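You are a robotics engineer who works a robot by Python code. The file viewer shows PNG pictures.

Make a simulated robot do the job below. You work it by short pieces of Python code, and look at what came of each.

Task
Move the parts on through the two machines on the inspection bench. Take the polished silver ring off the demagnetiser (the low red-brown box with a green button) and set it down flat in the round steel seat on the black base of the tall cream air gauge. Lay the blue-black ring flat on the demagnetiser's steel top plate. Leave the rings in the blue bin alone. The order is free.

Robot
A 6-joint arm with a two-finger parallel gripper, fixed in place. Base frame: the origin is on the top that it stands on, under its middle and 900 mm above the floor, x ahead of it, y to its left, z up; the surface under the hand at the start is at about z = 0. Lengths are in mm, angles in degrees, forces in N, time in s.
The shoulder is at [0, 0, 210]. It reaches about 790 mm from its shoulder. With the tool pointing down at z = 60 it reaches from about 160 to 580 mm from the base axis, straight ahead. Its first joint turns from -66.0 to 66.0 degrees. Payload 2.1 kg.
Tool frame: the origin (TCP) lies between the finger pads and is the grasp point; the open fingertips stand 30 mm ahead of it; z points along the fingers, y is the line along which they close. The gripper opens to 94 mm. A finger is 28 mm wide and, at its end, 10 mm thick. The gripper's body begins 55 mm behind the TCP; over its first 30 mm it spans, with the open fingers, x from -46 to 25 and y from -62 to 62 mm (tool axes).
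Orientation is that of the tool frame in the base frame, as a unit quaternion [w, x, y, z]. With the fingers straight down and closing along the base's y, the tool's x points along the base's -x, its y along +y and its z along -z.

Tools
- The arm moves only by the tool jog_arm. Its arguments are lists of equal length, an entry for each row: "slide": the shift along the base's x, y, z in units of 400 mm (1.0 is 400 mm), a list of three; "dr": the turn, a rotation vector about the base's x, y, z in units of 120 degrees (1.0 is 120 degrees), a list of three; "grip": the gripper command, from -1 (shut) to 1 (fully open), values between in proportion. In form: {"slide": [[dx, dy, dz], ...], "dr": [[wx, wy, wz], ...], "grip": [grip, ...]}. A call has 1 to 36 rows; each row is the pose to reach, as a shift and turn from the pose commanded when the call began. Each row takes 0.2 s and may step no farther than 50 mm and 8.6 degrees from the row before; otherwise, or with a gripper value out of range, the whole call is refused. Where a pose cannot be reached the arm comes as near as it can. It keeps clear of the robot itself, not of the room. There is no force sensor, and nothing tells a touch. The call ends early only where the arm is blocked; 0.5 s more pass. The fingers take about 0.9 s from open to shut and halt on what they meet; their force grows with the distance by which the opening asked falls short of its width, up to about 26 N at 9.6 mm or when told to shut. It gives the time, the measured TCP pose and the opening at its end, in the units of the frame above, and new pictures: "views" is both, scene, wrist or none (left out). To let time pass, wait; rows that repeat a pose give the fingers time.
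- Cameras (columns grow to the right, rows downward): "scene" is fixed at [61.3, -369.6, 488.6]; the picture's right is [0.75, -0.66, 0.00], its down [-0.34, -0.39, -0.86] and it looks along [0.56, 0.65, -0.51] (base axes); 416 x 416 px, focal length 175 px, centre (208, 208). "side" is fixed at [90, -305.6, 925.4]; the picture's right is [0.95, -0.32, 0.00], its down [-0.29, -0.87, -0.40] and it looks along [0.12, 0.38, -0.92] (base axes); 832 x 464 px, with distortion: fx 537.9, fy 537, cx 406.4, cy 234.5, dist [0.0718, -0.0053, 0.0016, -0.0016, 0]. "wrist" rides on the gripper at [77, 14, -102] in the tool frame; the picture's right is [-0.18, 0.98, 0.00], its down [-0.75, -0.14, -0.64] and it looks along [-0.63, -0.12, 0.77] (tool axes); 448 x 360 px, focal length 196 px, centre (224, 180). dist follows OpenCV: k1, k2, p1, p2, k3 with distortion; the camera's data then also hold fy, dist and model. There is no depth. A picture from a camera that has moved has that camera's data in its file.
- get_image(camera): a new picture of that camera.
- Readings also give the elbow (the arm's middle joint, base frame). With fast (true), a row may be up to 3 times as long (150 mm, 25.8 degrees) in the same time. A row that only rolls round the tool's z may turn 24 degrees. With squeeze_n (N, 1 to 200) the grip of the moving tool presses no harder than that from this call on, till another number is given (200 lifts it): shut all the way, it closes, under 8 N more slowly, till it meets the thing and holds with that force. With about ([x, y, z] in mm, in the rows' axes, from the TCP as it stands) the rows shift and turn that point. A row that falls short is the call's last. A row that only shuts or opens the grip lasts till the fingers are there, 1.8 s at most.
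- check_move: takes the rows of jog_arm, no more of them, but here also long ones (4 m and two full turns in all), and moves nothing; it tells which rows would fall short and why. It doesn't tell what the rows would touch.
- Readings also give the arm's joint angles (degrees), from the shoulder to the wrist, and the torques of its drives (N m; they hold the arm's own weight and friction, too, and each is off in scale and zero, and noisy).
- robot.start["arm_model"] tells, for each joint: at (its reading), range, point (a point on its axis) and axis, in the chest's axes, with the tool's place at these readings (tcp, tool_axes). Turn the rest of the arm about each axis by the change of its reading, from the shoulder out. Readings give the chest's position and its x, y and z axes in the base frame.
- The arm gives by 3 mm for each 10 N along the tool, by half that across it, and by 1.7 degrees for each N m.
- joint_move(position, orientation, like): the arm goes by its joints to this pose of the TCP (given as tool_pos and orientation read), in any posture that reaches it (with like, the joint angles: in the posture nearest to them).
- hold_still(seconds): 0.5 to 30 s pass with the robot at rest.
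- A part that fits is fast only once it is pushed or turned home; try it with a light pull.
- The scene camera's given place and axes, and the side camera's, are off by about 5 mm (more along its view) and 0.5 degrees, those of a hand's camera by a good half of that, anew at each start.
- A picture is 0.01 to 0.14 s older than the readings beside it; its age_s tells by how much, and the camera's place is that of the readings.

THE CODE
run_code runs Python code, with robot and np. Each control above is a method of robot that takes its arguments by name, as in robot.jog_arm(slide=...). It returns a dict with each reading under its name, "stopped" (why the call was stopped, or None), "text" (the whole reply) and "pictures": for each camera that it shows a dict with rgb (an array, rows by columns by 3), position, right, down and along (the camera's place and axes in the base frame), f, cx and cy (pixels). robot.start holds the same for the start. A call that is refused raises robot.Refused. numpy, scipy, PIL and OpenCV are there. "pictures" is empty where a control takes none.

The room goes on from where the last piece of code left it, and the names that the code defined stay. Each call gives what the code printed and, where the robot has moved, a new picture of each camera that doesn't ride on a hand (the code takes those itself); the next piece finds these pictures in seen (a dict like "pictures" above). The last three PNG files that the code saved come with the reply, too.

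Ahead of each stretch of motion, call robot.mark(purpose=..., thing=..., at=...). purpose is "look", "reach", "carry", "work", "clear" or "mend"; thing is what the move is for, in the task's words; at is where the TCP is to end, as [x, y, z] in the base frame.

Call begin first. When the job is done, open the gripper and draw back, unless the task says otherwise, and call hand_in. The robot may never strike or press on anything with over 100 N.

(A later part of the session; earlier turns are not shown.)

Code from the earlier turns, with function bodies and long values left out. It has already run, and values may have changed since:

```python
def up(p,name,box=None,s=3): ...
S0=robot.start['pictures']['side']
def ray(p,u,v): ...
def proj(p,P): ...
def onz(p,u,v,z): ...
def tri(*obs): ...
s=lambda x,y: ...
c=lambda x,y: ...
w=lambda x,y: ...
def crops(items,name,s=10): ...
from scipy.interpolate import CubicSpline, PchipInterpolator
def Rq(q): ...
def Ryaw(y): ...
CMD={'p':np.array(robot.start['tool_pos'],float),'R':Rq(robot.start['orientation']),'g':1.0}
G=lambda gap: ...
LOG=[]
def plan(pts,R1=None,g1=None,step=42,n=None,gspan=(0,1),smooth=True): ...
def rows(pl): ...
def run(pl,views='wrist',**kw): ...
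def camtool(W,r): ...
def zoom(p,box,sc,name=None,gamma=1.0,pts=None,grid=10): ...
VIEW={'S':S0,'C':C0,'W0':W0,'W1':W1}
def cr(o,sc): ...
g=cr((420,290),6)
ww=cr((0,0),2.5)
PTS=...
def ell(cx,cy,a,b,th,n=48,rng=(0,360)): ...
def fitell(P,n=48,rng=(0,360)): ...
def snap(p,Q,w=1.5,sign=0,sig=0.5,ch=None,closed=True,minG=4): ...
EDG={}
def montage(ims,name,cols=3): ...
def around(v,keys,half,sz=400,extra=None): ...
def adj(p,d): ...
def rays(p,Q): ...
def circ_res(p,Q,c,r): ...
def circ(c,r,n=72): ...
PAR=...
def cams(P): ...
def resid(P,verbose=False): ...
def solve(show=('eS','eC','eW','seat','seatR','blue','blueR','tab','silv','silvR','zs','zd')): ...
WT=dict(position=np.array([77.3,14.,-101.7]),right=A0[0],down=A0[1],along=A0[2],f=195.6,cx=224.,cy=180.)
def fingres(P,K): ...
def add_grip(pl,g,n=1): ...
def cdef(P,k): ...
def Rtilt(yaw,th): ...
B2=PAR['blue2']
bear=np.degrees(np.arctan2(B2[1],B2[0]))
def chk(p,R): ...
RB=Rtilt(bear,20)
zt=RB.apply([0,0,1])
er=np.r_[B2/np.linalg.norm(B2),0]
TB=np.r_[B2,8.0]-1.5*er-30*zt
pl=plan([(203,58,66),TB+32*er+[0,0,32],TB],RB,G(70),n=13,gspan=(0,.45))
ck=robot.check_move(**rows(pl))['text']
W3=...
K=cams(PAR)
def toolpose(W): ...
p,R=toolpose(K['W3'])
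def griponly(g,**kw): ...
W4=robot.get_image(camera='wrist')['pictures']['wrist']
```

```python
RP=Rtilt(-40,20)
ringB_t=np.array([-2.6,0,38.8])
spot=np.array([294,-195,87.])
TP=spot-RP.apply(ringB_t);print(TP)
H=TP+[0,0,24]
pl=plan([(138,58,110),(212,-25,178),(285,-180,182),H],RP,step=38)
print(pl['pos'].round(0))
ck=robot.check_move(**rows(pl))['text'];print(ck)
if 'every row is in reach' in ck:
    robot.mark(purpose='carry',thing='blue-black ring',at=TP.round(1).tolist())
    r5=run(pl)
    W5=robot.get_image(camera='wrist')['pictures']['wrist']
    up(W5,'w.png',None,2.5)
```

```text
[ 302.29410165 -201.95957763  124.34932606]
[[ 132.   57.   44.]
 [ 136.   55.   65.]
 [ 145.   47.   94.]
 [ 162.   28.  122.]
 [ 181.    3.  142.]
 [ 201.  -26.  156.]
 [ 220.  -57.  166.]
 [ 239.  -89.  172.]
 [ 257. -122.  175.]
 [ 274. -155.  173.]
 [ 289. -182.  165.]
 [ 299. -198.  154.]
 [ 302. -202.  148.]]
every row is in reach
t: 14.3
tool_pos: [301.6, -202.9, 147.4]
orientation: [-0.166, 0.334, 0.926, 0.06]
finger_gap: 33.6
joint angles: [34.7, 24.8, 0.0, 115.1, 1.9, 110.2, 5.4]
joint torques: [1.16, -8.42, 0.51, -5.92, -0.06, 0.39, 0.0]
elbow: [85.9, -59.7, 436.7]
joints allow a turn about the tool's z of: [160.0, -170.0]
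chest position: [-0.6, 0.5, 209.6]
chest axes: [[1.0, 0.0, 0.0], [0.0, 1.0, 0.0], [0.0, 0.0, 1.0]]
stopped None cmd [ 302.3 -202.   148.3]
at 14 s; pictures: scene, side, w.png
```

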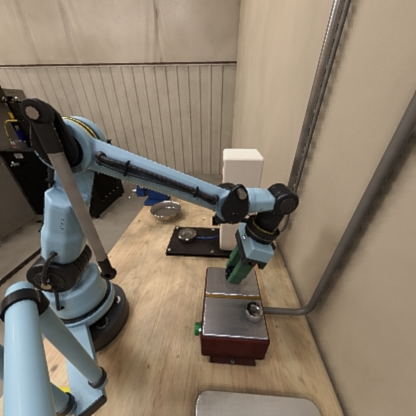

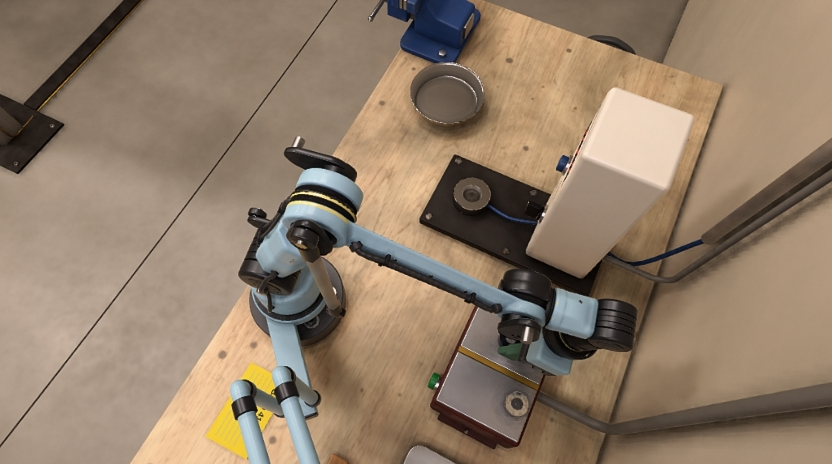

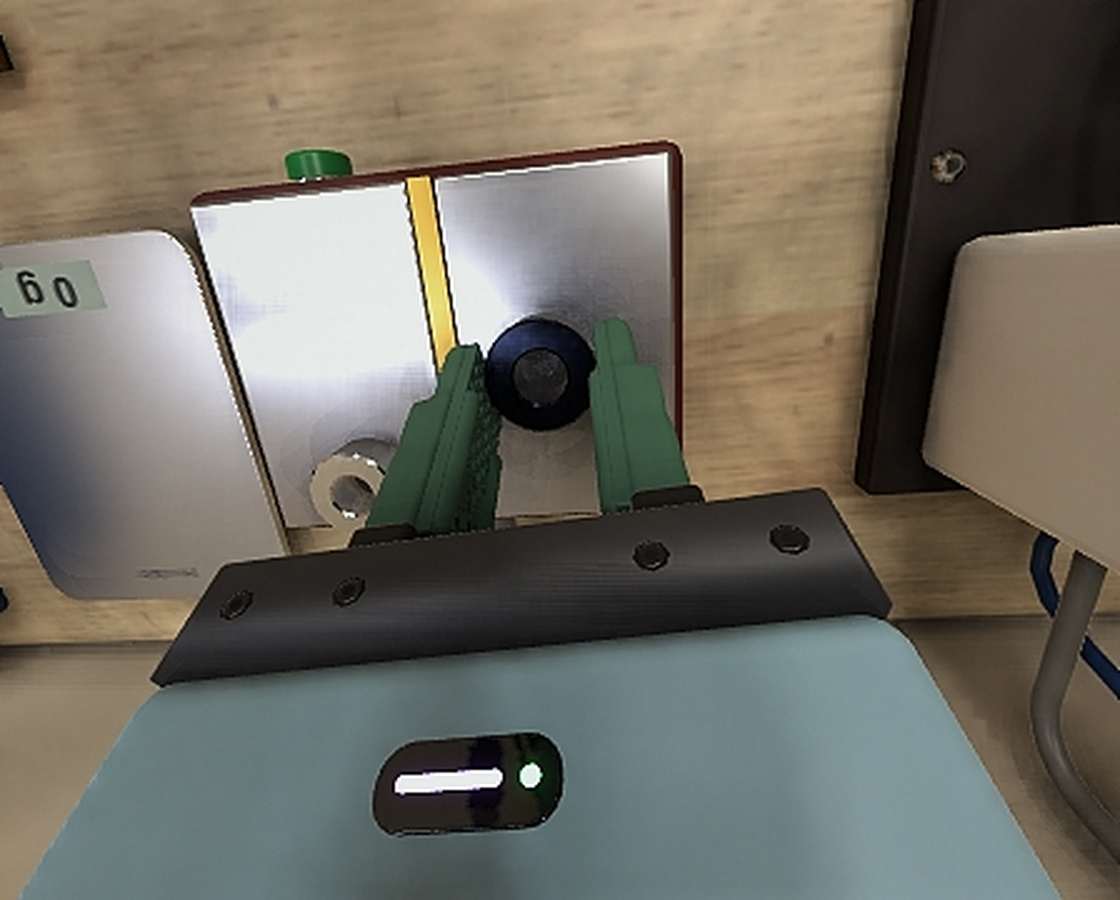

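```python
zoom(W5,(70,45,290,225),6,'a.png',1.0)
zoom(W5,(105,160,175,225),12,'b.png',1.0)
zoom(W5,(330,40,420,210),6,'c.png',.7)
```

```text
at 14 s; pictures: a.png, b.png, c.png
```

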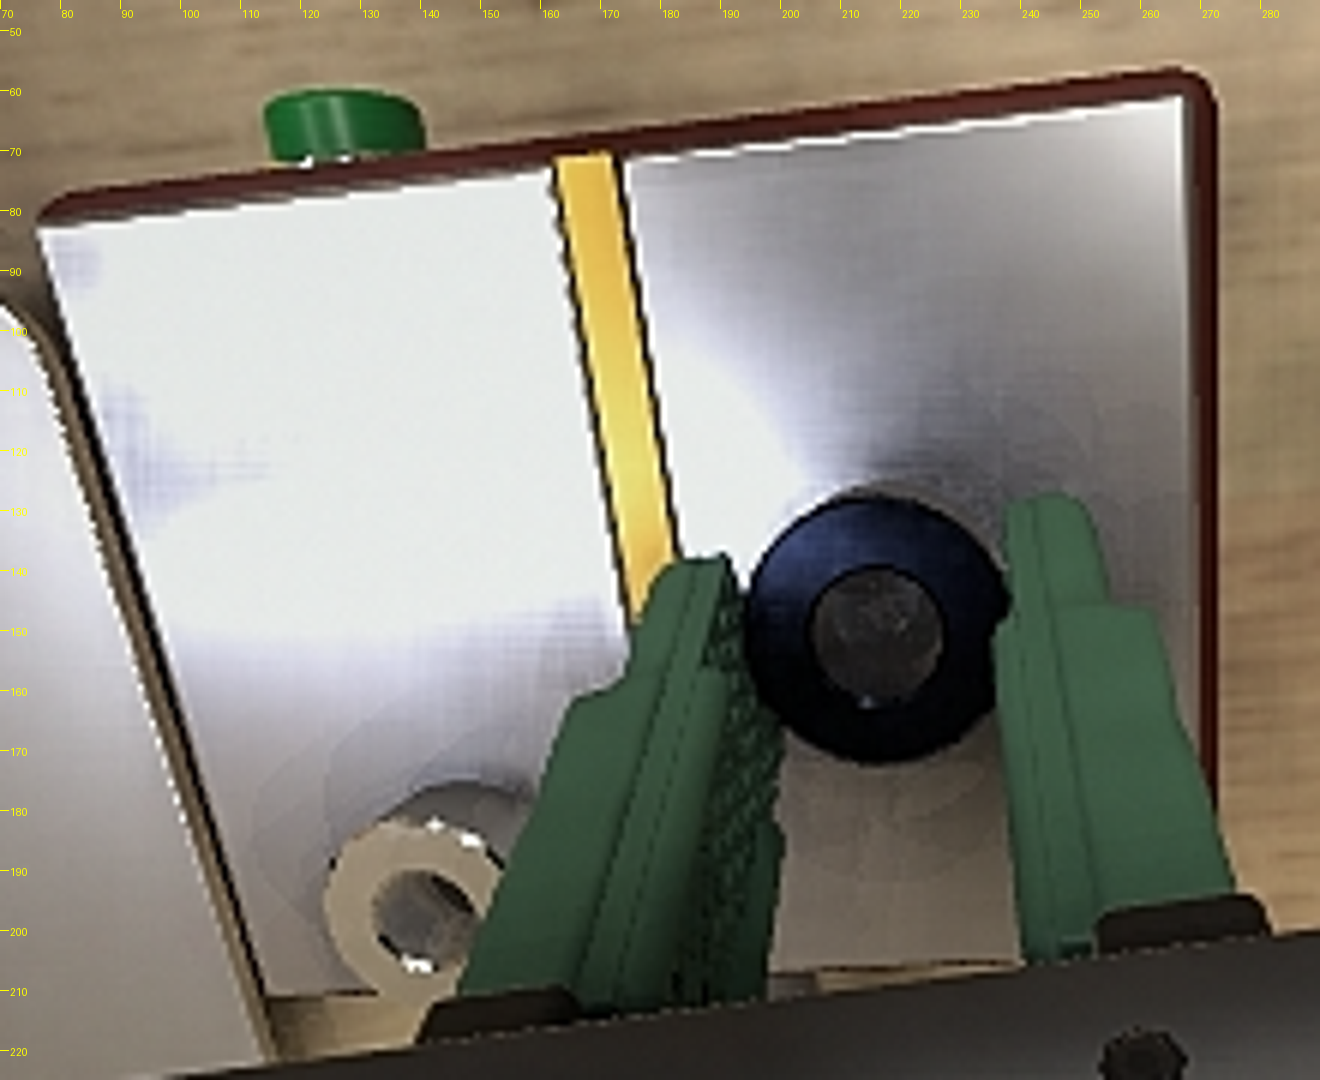

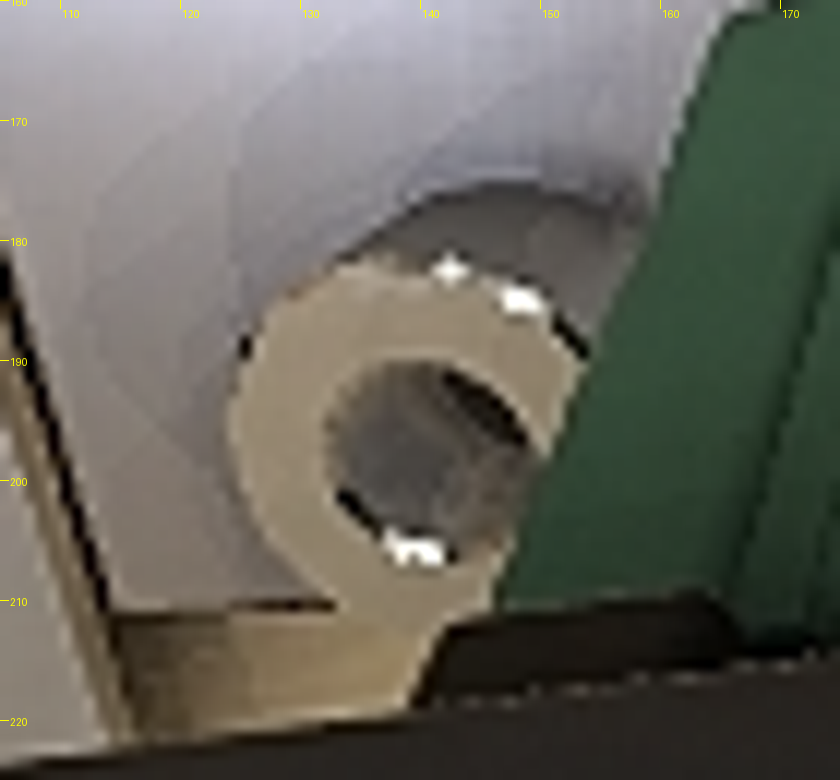

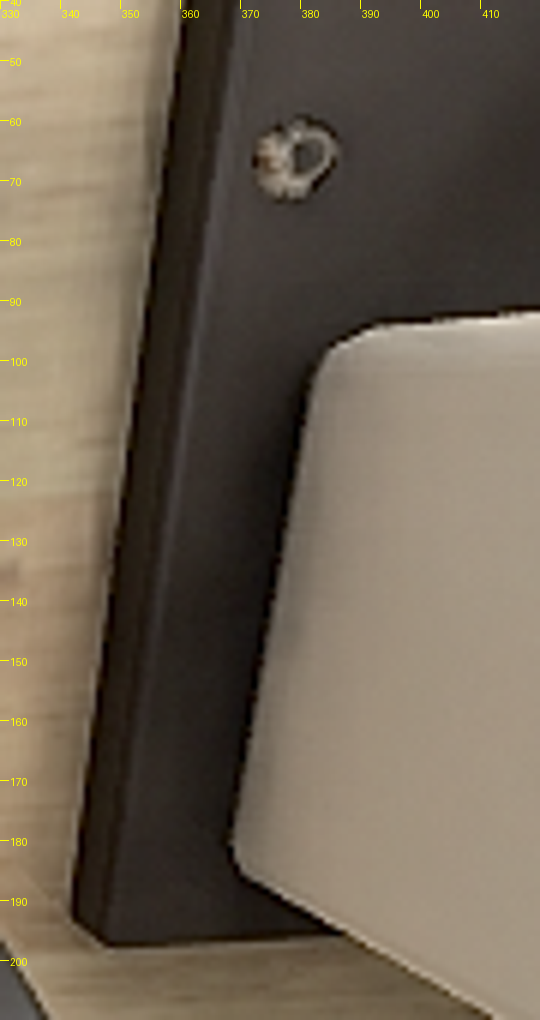

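```python
VIEW['W5']=W5;PAR['nW5']=np.zeros(6)
a5=cr((70,45),6);b5=cr((105,160),12);c5=cr((330,40),6)
PTS['d1']['W5']=a5(1183,97);PTS['d3']['W5']=a5(38,229);PTS['d5']['W5']=a5(626,163);PTS['d4']['W5']=a5(266,996);PTS['sC']['W5']=c5(309,155)
def arc(pts,n=14):
    return CubicSpline(np.arange(len(pts)),pts)(np.linspace(0,len(pts)-1,n))
EDG['silvO','W5']=np.array([b5(*q) for q in [(330,600),(270,545),(238,485),(226,420),(240,355),(275,300),(335,265),(400,258),(470,270),(535,300),(585,350)]])
EDG['silvB','W5']=snap(W5,arc([b5(*q) for q in [(380,228),(430,195),(500,179),(560,184),(610,200)]],8),sign=1,closed=False)
EDG['silvI','W5']=np.array([b5(*q) for q in [(322,440),(335,390),(370,365),(415,358),(470,370),(515,405),(535,445),(335,500),(375,545),(440,568)]])
EDG['silvI','S']=snap(S0,ell(*g(583,683),36/6,37/6,0),sign=1)
PAR['silvR']=np.array([16.6,8.4])
solve(('eW','seat','seatR','blue','blueR','tab','silv','silvR','zd','nW5'))
K=cams(PAR);p,R=toolpose(K['W5']);print(p.round(1),p+R@ringB_t)
print({k:PAR[k].round(1) for k in PTS if k[0]=='d'})
```

```text
sA W2 [-0.09 -0.81]
sC C [-0.92  0.25]
sD W2 [0.99 1.02]
d5 C [ 0.32 -0.82]
seatO W1 46 0.04 0.43
seatI W1 44 -0.21 0.36
seatO W0 48 0.01 0.41
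seatI W0 48 0.35 0.28
seatO S 48 -0.06 0.21
blueO W1 46 -0.07 0.14
blueB W1 12 0.07 0.11
blueO S 48 0.11 0.11
silvO S 48 0.05 0.25
b2O W2 25 -0.01 0.22
b2B W2 12 -0.02 0.18
seatO W2 44 -0.0 0.79
b2O W3 48 -0.01 0.31
silvO W5 11 -0.05 0.26
silvB W5 8 0.02 0.23
silvI W5 10 -0.22 0.32
silvI S 48 0.21 0.13
cost 112.65025428527676
eW [ 4.66  0.86 -2.97  0.01  0.24  0.15] +- [0.5  0.59 1.05 0.12 0.14 0.1 ]
seat [352.98  86.45  43.83] +- [0.79 0.67 1.09]
seatR [34.05 17.84] +- [0.13 0.12]
blue [213.97  32.62  17.67] +- [0.61 0.6  1.07]
blueR [16.81] +- [0.09]
tab [-1.04] +- [1.09]
silv [ 270.38 -282.21  107.52] +- [0.75 1.   1.31]
silvR [16.75  8.81] +- [0.13 0.11]
zd [87.69] +- [1.33]
nW5 [ 0.42 -0.2   0.68  0.04  0.01 -0.01] +- [0.54 0.54 0.6  0.1  0.09 0.09]
[ 302.9 -202.   146.7] [ 294.44499381 -194.9047743   109.42969954]
{'d1': array([ 281.6, -120.3]), 'd2': array([ 373.2, -211.1]), 'd3': array([ 164.1, -239.1]), 'd4': array([ 254.2, -329.8]), 'd5': array([ 227. , -175.7]), 'd6': array([ 317.4, -266.1])}
at 14 s; pictures: none, as the robot has not moved
```

```python
pl=plan([CMD['p']+[0,0,-22.3]],n=5)
robot.mark(purpose='carry',thing='blue-black ring',at=pl['pos'][-1].round(1).tolist())
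r6=run(pl)
W6=robot.get_image(camera='wrist')['pictures']['wrist']
C6=robot.get_image(camera='scene')['pictures']['scene']
robot.mark(purpose='clear',thing='blue-black ring',at=CMD['p'].round(1).tolist())
r7=griponly(G(62))
W7=robot.get_image(camera='wrist')['pictures']['wrist']
montage([zoom(W6,(170,110,270,200),6,gamma=.7),zoom(W7,(170,110,270,200),6,gamma=.7)],'k.png')
up(W7,'w.png',None,2.5)
```

```text
t: 15.6
tool_pos: [302.2, -202.2, 125.4]
orientation: [-0.166, 0.334, 0.926, 0.061]
finger_gap: 33.6
joint angles: [34.7, 27.0, 0.0, 119.5, 1.9, 110.2, 5.4]
joint torques: [0.87, -8.68, 0.44, -6.22, 0.02, 0.28, -0.02]
elbow: [94.6, -65.3, 435.5]
joints allow a turn about the tool's z of: [160.0, -170.0]
chest position: [-0.6, 0.5, 209.6]
chest axes: [[1.0, 0.0, 0.0], [0.0, 1.0, 0.0], [0.0, 0.0, 1.0]]
stopped None cmd [ 302.3 -202.   126. ]
t: 16.3
tool_pos: [302.2, -202.3, 125.4]
orientation: [-0.165, 0.338, 0.925, 0.061]
finger_gap: 62.3
joint angles: [34.8, 27.0, 0.0, 119.5, 2.1, 110.2, 5.8]
joint torques: [0.55, -8.71, 0.28, -5.66, 0.04, 0.36, 0.03]
elbow: [94.6, -65.3, 435.5]
joints allow a turn about the tool's z of: [160.0, -170.0]
chest position: [-0.6, 0.5, 209.6]
chest axes: [[1.0, 0.0, 0.0], [0.0, 1.0, 0.0], [0.0, 0.0, 1.0]] None
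at 16 s; pictures: scene, side, k.png, w.png
```

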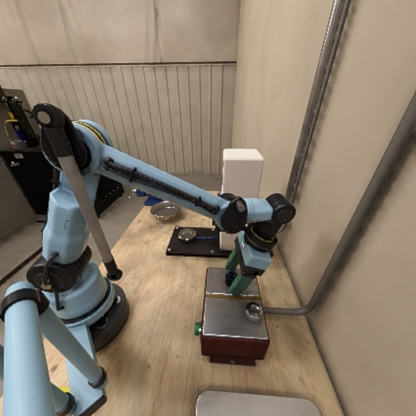

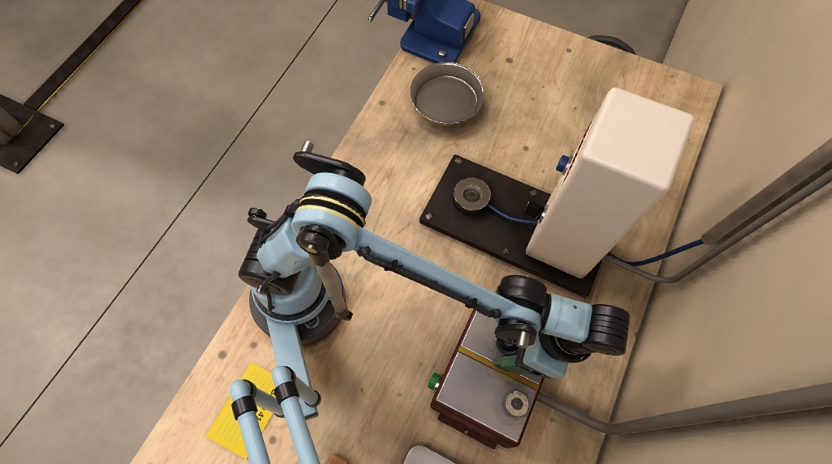

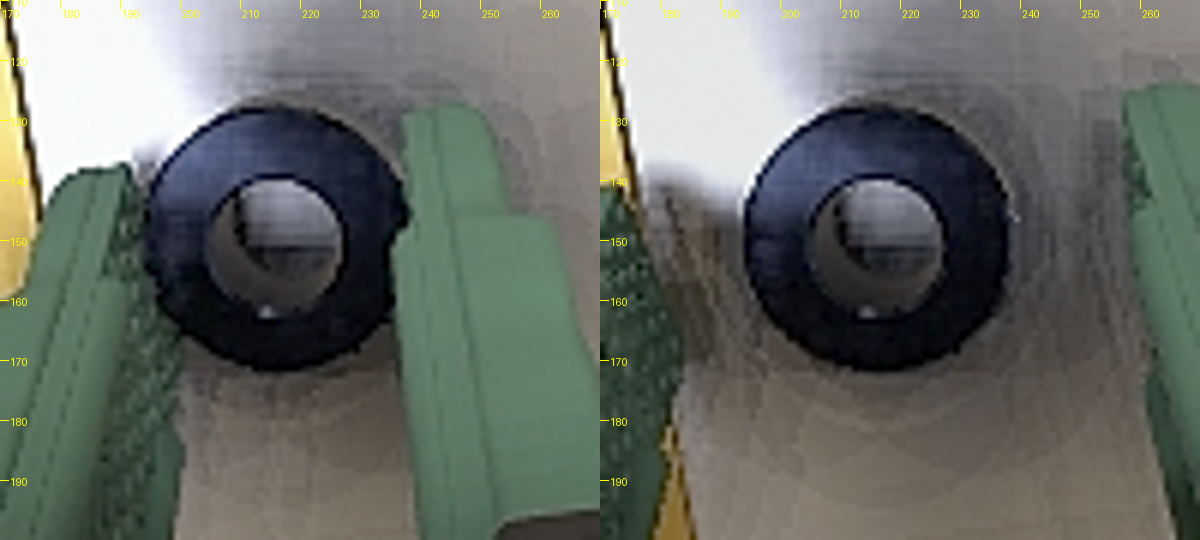

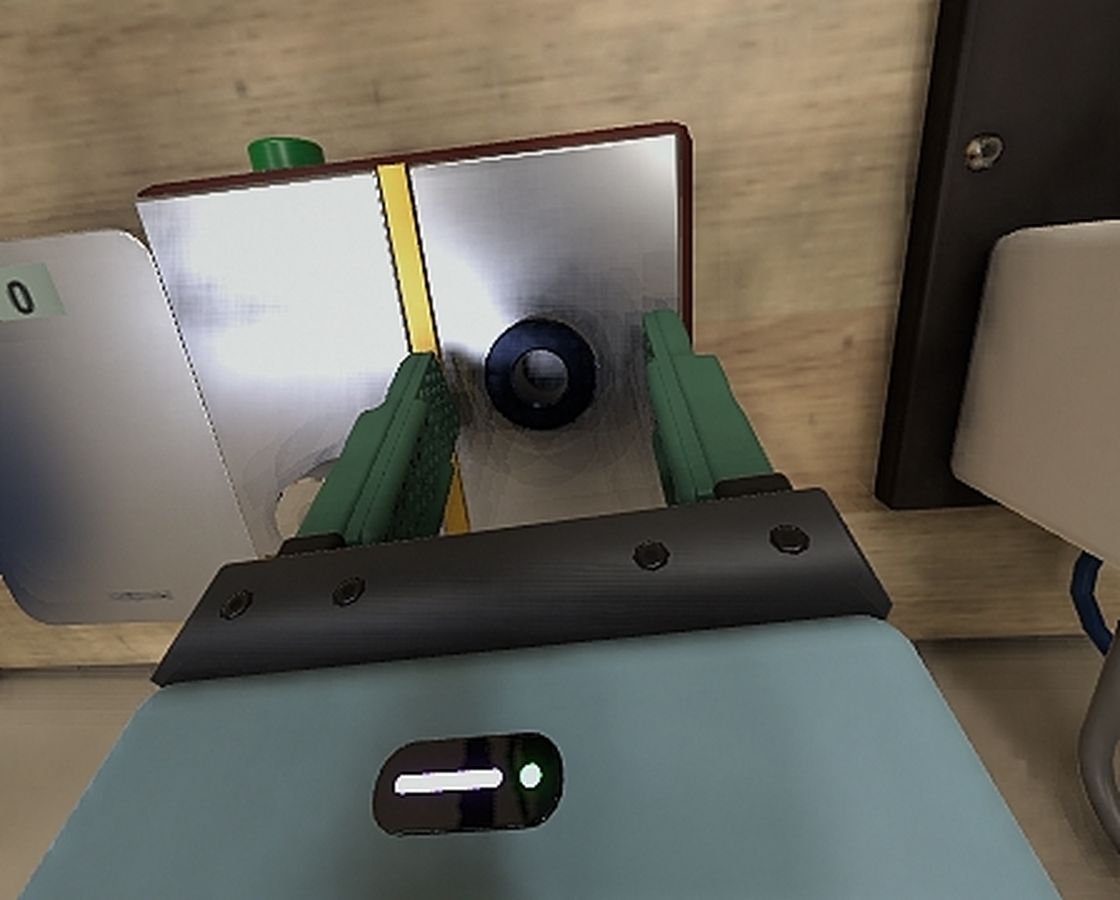

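```python
K=cams(PAR);sc_=PAR['seat']
def seatview(v,half,depths,r=None,gamma=.8,sz=520):
    c0=proj(K[v],sc_)[0].round().astype(int)
    pts=[(proj(K[v],circ(sc_-[0,0,d],r or PAR['seatR'][1],40)),col) for d,col in depths]
    return zoom(VIEW[v],(c0[0]-half,c0[1]-half,c0[0]+half,c0[1]+half),sz/2/half,pts=pts,gamma=gamma)
D=[(0,'red'),(8,'lime'),(16,'cyan')]
montage([seatview('W1',24,[]),seatview('W2',32,[]),seatview('S',14,[]),seatview('W1',24,D),seatview('W2',32,D),seatview('S',14,D)],'k.png')
montage([seatview('W0',14,[]),seatview('W0',14,D),seatview('C',12,[])],'a.png')
```

```text
at 16 s; pictures: k.png, a.png
```

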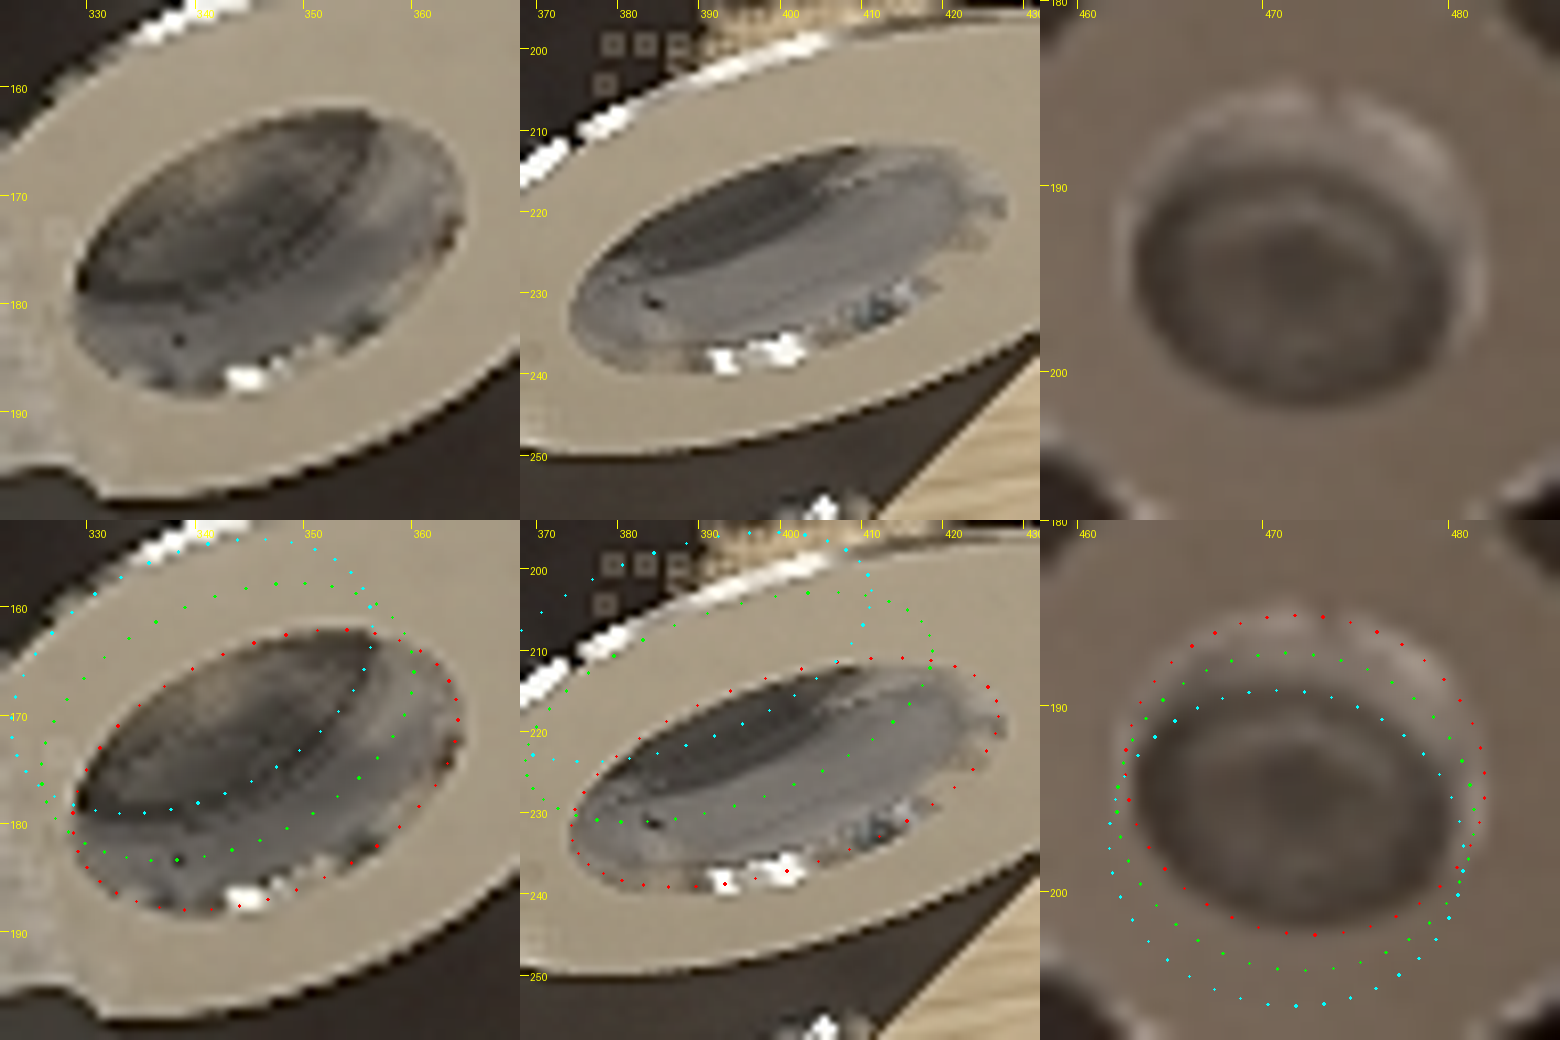

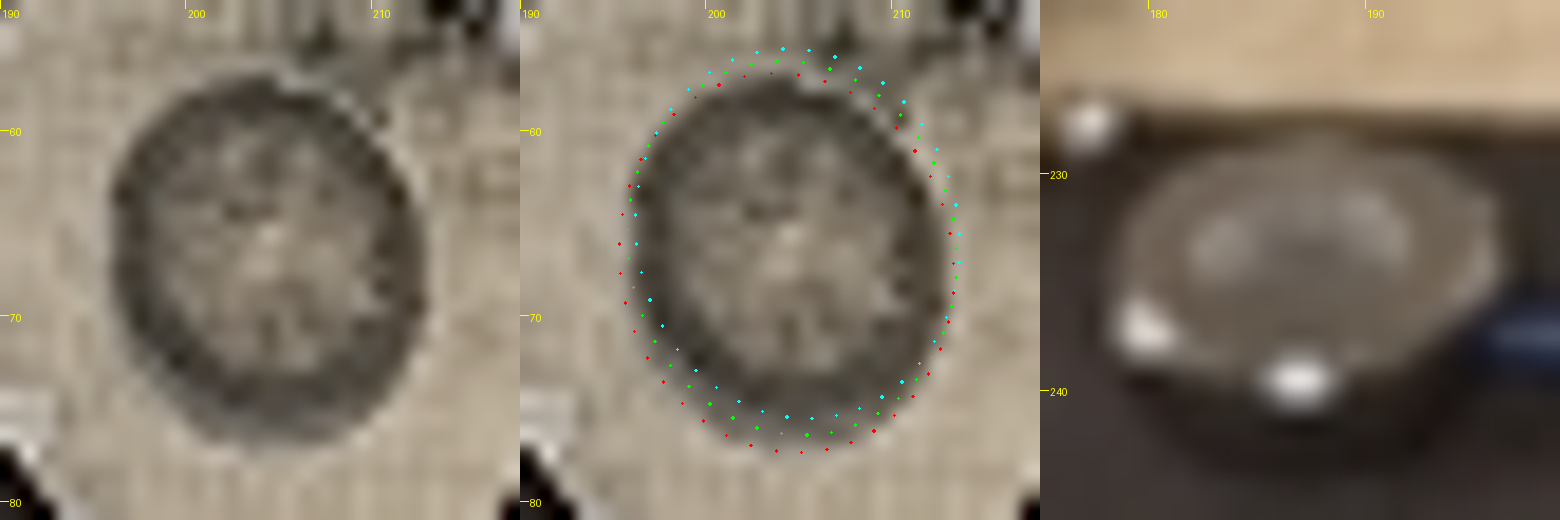

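```python
RS=Ryaw(-42)
TS=np.r_[PAR['silv'][:2],131.0]
pl=plan([(304,-203,178),TS+[0,0,55],TS],RS,G(60),n=11)
print(pl['pos'].round(0))
ck=robot.check_move(**rows(pl))['text'];print(ck)
if 'every row is in reach' in ck:
    robot.mark(purpose='reach',thing='polished silver ring',at=TS.round(1).tolist())
    r8=run(pl)
    W8=robot.get_image(camera='wrist')['pictures']['wrist']
    up(W8,'w.png',None,2.5)
    zoom(W8,(160,100,280,200),9,'a.png',.9)
```

```text
[[ 302. -202.  130.]
 [ 302. -204.  139.]
 [ 300. -211.  152.]
 [ 295. -222.  162.]
 [ 290. -235.  167.]
 [ 284. -249.  169.]
 [ 279. -262.  165.]
 [ 274. -274.  157.]
 [ 271. -280.  144.]
 [ 270. -282.  135.]
 [ 270. -282.  131.]]
every row is in reach
t: 19.0
tool_pos: [269.6, -282.1, 130.9]
orientation: [0.001, 0.359, 0.934, 0.001]
finger_gap: 60.4
joint angles: [46.4, 16.8, 0.0, 119.5, 0.1, 89.9, -4.4]
joint torques: [0.08, -7.48, 0.55, -5.83, 0.0, 0.03, 0.08]
elbow: [50.9, -52.2, 450.0]
joints allow a turn about the tool's z of: [170.0, -160.0]
chest position: [-0.6, 0.5, 209.6]
chest axes: [[1.0, 0.0, 0.0], [0.0, 1.0, 0.0], [0.0, 0.0, 1.0]]
stopped None cmd [ 270.4 -282.2  131. ]
at 19 s; pictures: scene, side, w.png, a.png
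```

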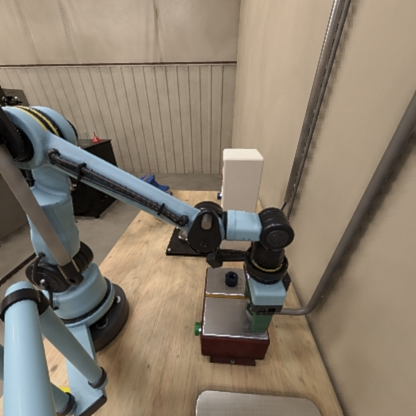

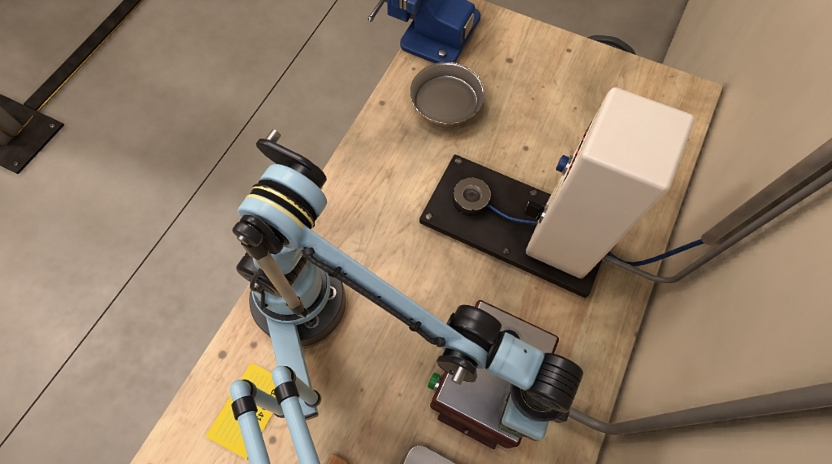

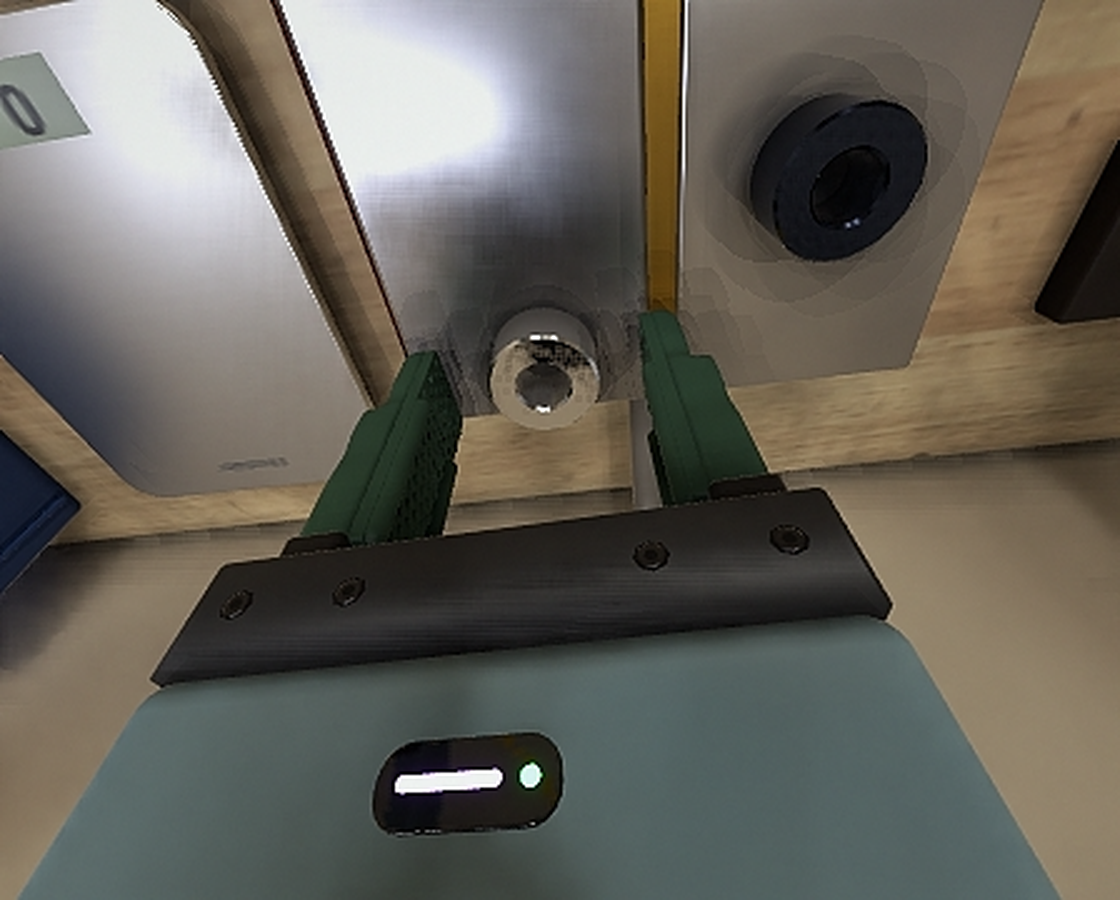

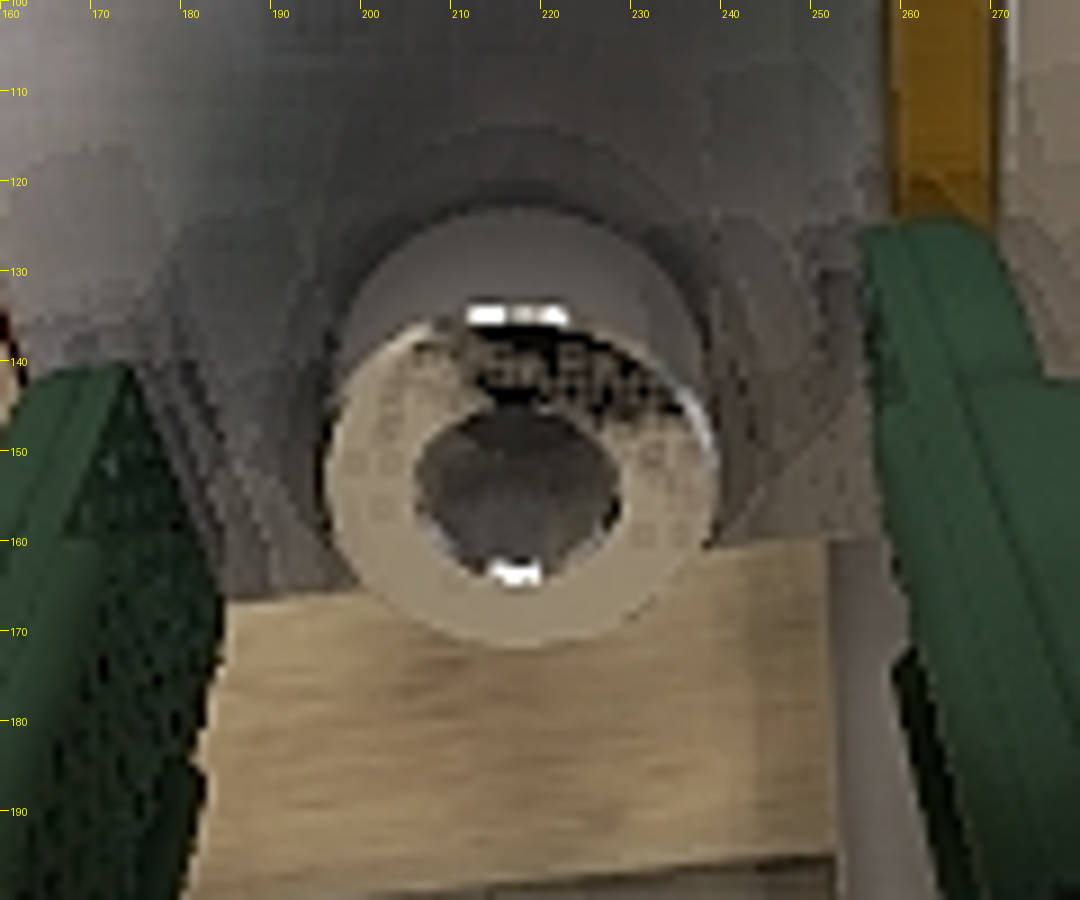

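```python
VIEW['W8']=W8;PAR['nW8']=np.zeros(6);VIEW['W7']=W7;PAR['nW7']=np.zeros(6)
a8=cr((160,100),9)
EDG['silvO','W8']=np.array([a8(*q) for q in [(324,480),(332,420),(365,365),(420,324),(520,306),(620,328),(680,380),(712,435),(720,485),(707,545),(660,605),(600,635),(520,648),(440,633),(380,600),(340,550)]])
EDG['silvB','W8']=snap(W8,arc([a8(*q) for q in [(345,320),(385,258),(450,217),(520,204),(590,218),(655,260),(695,320)]],14),sign=-1,closed=False,minG=2)
Q=snap(W8,ell(*a8(519,493),104/9,90/9,0,36),sign=1);EDG['silvI','W8']=Q[(Q[:,1]>147)&(Q[:,1]<158)]
PAR['blue3']=np.array([294.4,-195.])
EDG['b3O','W7']=snap(W7,ell(216.2,149.7,22.3,22.3,0),sign=1,w=2)
Q=snap(W8,fitell([ww(*q) for q in [(775,205),(795,150),(840,112),(890,99),(922,125),(925,170),(895,222),(850,255),(810,259),(782,238)]],48),sign=1,w=2)
EDG['b3O','W8']=Q[(Q[:,0]-338)*0.55+(Q[:,1]-72)*0.83>-8]
EDG['b3B','W8']=snap(W8,arc([ww(*q) for q in [(753,200),(755,165),(775,128),(810,102),(845,94)]],12),sign=1,w=2,closed=False)
_cdef2=cdef
def cdef(P,k):
    if k=='b3O':return np.r_[P['blue3'],P['zd']+P['blue'][2]-P['tab']],P['blueR'][0]
    if k=='b3B':return np.r_[P['blue3'],P['zd']],P['blueR'][0]
    return _cdef2(P,k)
a7=ww
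PTS['d1']['W7']=ww(676,135);PTS['d3']['W7']=ww(137,202);PTS['d5']['W7']=ww(413,169);PTS['sC']['W7']=ww(987,150)
solve(('eW','seat','seatR','blue','blue3','blueR','tab','silv','silvR','zd','nW7','nW8'))
K=cams(PAR);p,R=toolpose(K['W8']);print(p.round(1))
print('top in tool',(R.T@(PAR['silv']-p)).round(2),'bottom',(R.T@(np.r_[PAR['silv'][:2],PAR['zd']]-p)).round(2))
ex=[(proj(K['W8'],circ(*cdef(PAR,k))),'cyan') for k in('silvO','silvB')]
montage([around('W8',['silvO','silvB','silvI'],35,600,ex),around('W8',['b3O','b3B'],45,600)],'k.png')
```

```text
sA W2 [-0.1  -0.82]
sC C [-0.9   0.32]
sD W2 [1.   1.01]
d5 C [ 0.39 -0.94]
seatO W1 46 0.04 0.42
seatI W1 44 -0.21 0.37
seatO W0 48 0.0 0.41
seatI W0 48 0.35 0.28
seatO S 48 -0.05 0.22
blueO W1 46 -0.03 0.13
blueB W1 12 0.06 0.11
blueO S 48 0.15 0.13
silvO S 48 0.1 0.25
b2O W2 25 -0.01 0.23
b2B W2 12 -0.03 0.17
seatO W2 44 0.0 0.79
b2O W3 48 0.02 0.31
silvO W5 11 0.03 0.2
silvB W5 8 -0.01 0.17
silvI W5 10 -0.34 0.38
silvI S 48 0.11 0.14
silvO W8 16 -0.12 0.35
silvB W8 14 0.05 0.15
silvI W8 15 0.18 0.47
b3O W7 48 -0.06 0.35
b3O W8 29 -0.03 0.19
b3B W8 12 0.05 0.11
cost 142.05213584428935
eW [ 4.79  0.71 -2.67  0.01  0.2   0.11] +- [0.45 0.56 0.96 0.11 0.11 0.09]
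seat [353.19  86.39  43.33] +- [0.74 0.63 1.04]
seatR [34.05 17.84] +- [0.11 0.12]
blue [214.21  32.5   17.06] +- [0.59 0.58 1.01]
blue3 [ 295.29 -195.1 ] +- [0.54 0.57]
blueR [16.88] +- [0.07]
tab [-1.46] +- [1.02]
silv [ 270.63 -282.09  106.67] +- [0.56 0.68 1.09]
silvR [16.82  8.68] +- [0.1  0.08]
zd [87.54] +- [1.08]
nW7 [-0.22 -0.22 -0.65  0.06 -0.03 -0.04] +- [0.41 0.42 0.48 0.1  0.08 0.09]
nW8 [-0.2   0.08  0.27 -0.01 -0.01 -0.05] +- [0.44 0.43 0.49 0.09 0.09 0.09]
[ 270.  -281.5  129.2]
top in tool [-0.81 -0.1  22.5 ] bottom [-0.76 -0.16 41.62]
at 19 s; pictures: k.png
```

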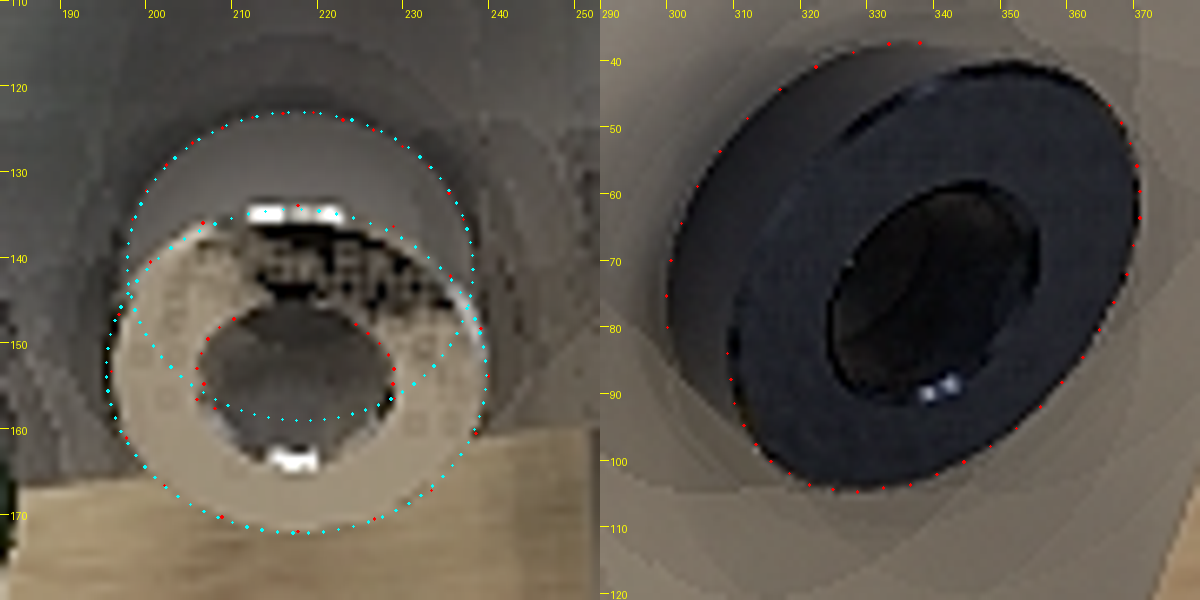

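```python
robot.mark(purpose='reach',thing='polished silver ring',at=TS.round(1).tolist())
r9=griponly(-1,squeeze_n=15)
W9=robot.get_image(camera='wrist')['pictures']['wrist']
montage([zoom(W8,(175,110,260,185),7,gamma=.8),zoom(W9,(175,110,260,185),7,gamma=.8)],'k.png')
```

```text
t: 21.4
tool_pos: [269.6, -282.0, 130.8]
orientation: [0.001, 0.359, 0.934, 0.002]
finger_gap: 33.6
joint angles: [46.4, 16.8, 0.0, 119.5, 0.2, 90.0, -4.4]
joint torques: [0.54, -7.77, 0.27, -6.06, 0.06, 0.01, 0.01]
elbow: [50.9, -52.2, 450.0]
joints allow a turn about the tool's z of: [170.0, -160.0]
chest position: [-0.6, 0.5, 209.6]
chest axes: [[1.0, 0.0, 0.0], [0.0, 1.0, 0.0], [0.0, 0.0, 1.0]] None
at 21 s; pictures: scene, side, k.png
```

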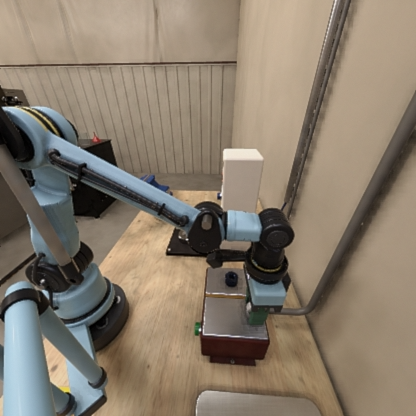

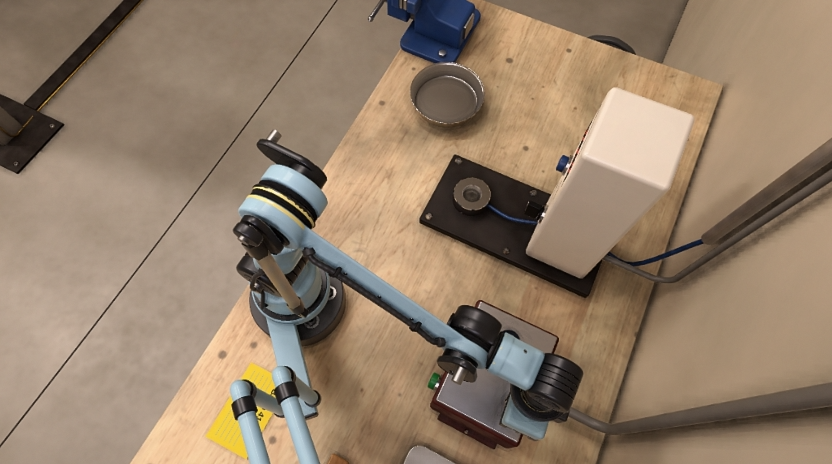

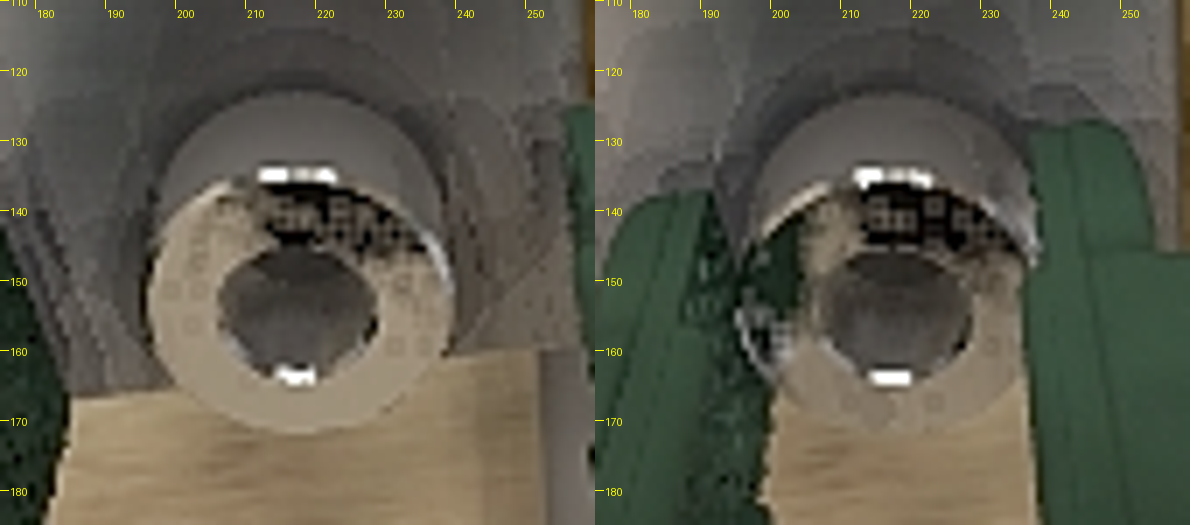

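```python
HS=np.array([352.6,86.4,98.])
pl=plan([(270,-281,182),(238,-140,190),(250,15,178),(352.6,86.4,150),HS],step=40)
P_=pl['pos'];print(np.c_[P_,(P_[:,0]-P_[:,1])*.707,(P_[:,0]+P_[:,1])*.707].round(0))
ck=robot.check_move(**rows(pl))['text'];print(ck)
nn=(P_[:,0]-P_[:,1])*.707;mm=(P_[:,0]+P_[:,1])*.707
if 'every row is in reach' in ck and not np.any((nn>222)&(mm>160)):
    robot.mark(purpose='carry',thing='polished silver ring',at=[352.6,86.4,75])
    r10=run(pl)
    W10=robot.get_image(camera='wrist')['pictures']['wrist']
    up(W10,'w.png',None,2.5)
    zoom(W10,(160,80,280,190),9,'a.png',.8)
```

```text
[[ 270. -282.  137.  390.   -8.]
 [ 269. -276.  154.  385.   -5.]
 [ 265. -255.  171.  368.    6.]
 [ 259. -224.  181.  341.   25.]
 [ 253. -187.  185.  311.   46.]
 [ 248. -150.  186.  281.   70.]
 [ 246. -112.  185.  253.   94.]
 [ 247.  -75.  184.  228.  122.]
 [ 254.  -38.  180.  206.  152.]
 [ 267.   -4.  175.  192.  186.]
 [ 288.   27.  168.  185.  223.]
 [ 313.   53.  158.  183.  258.]
 [ 335.   73.  142.  185.  288.]
 [ 349.   84.  121.  187.  306.]
 [ 352.   86.  104.  188.  310.]
 [ 353.   86.   98.  188.  310.]]
every row is in reach
t: 24.9
tool_pos: [351.8, 86.7, 97.2]
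orientation: [-0.003, 0.358, 0.934, 0.001]
finger_gap: 33.4
joint angles: [-13.7, 16.0, 0.0, 128.9, 0.3, 90.1, 55.8]
joint torques: [0.29, -7.33, 0.57, -5.97, 0.05, 0.0, 0.03]
elbow: [68.2, 16.5, 451.7]
joints allow a turn about the tool's z of: [110.0, -220.0]
chest position: [-0.6, 0.5, 209.6]
chest axes: [[1.0, 0.0, 0.0], [0.0, 1.0, 0.0], [0.0, 0.0, 1.0]]
stopped None cmd [352.6  86.4  98. ]
at 25 s; pictures: scene, side, w.png, a.png
```

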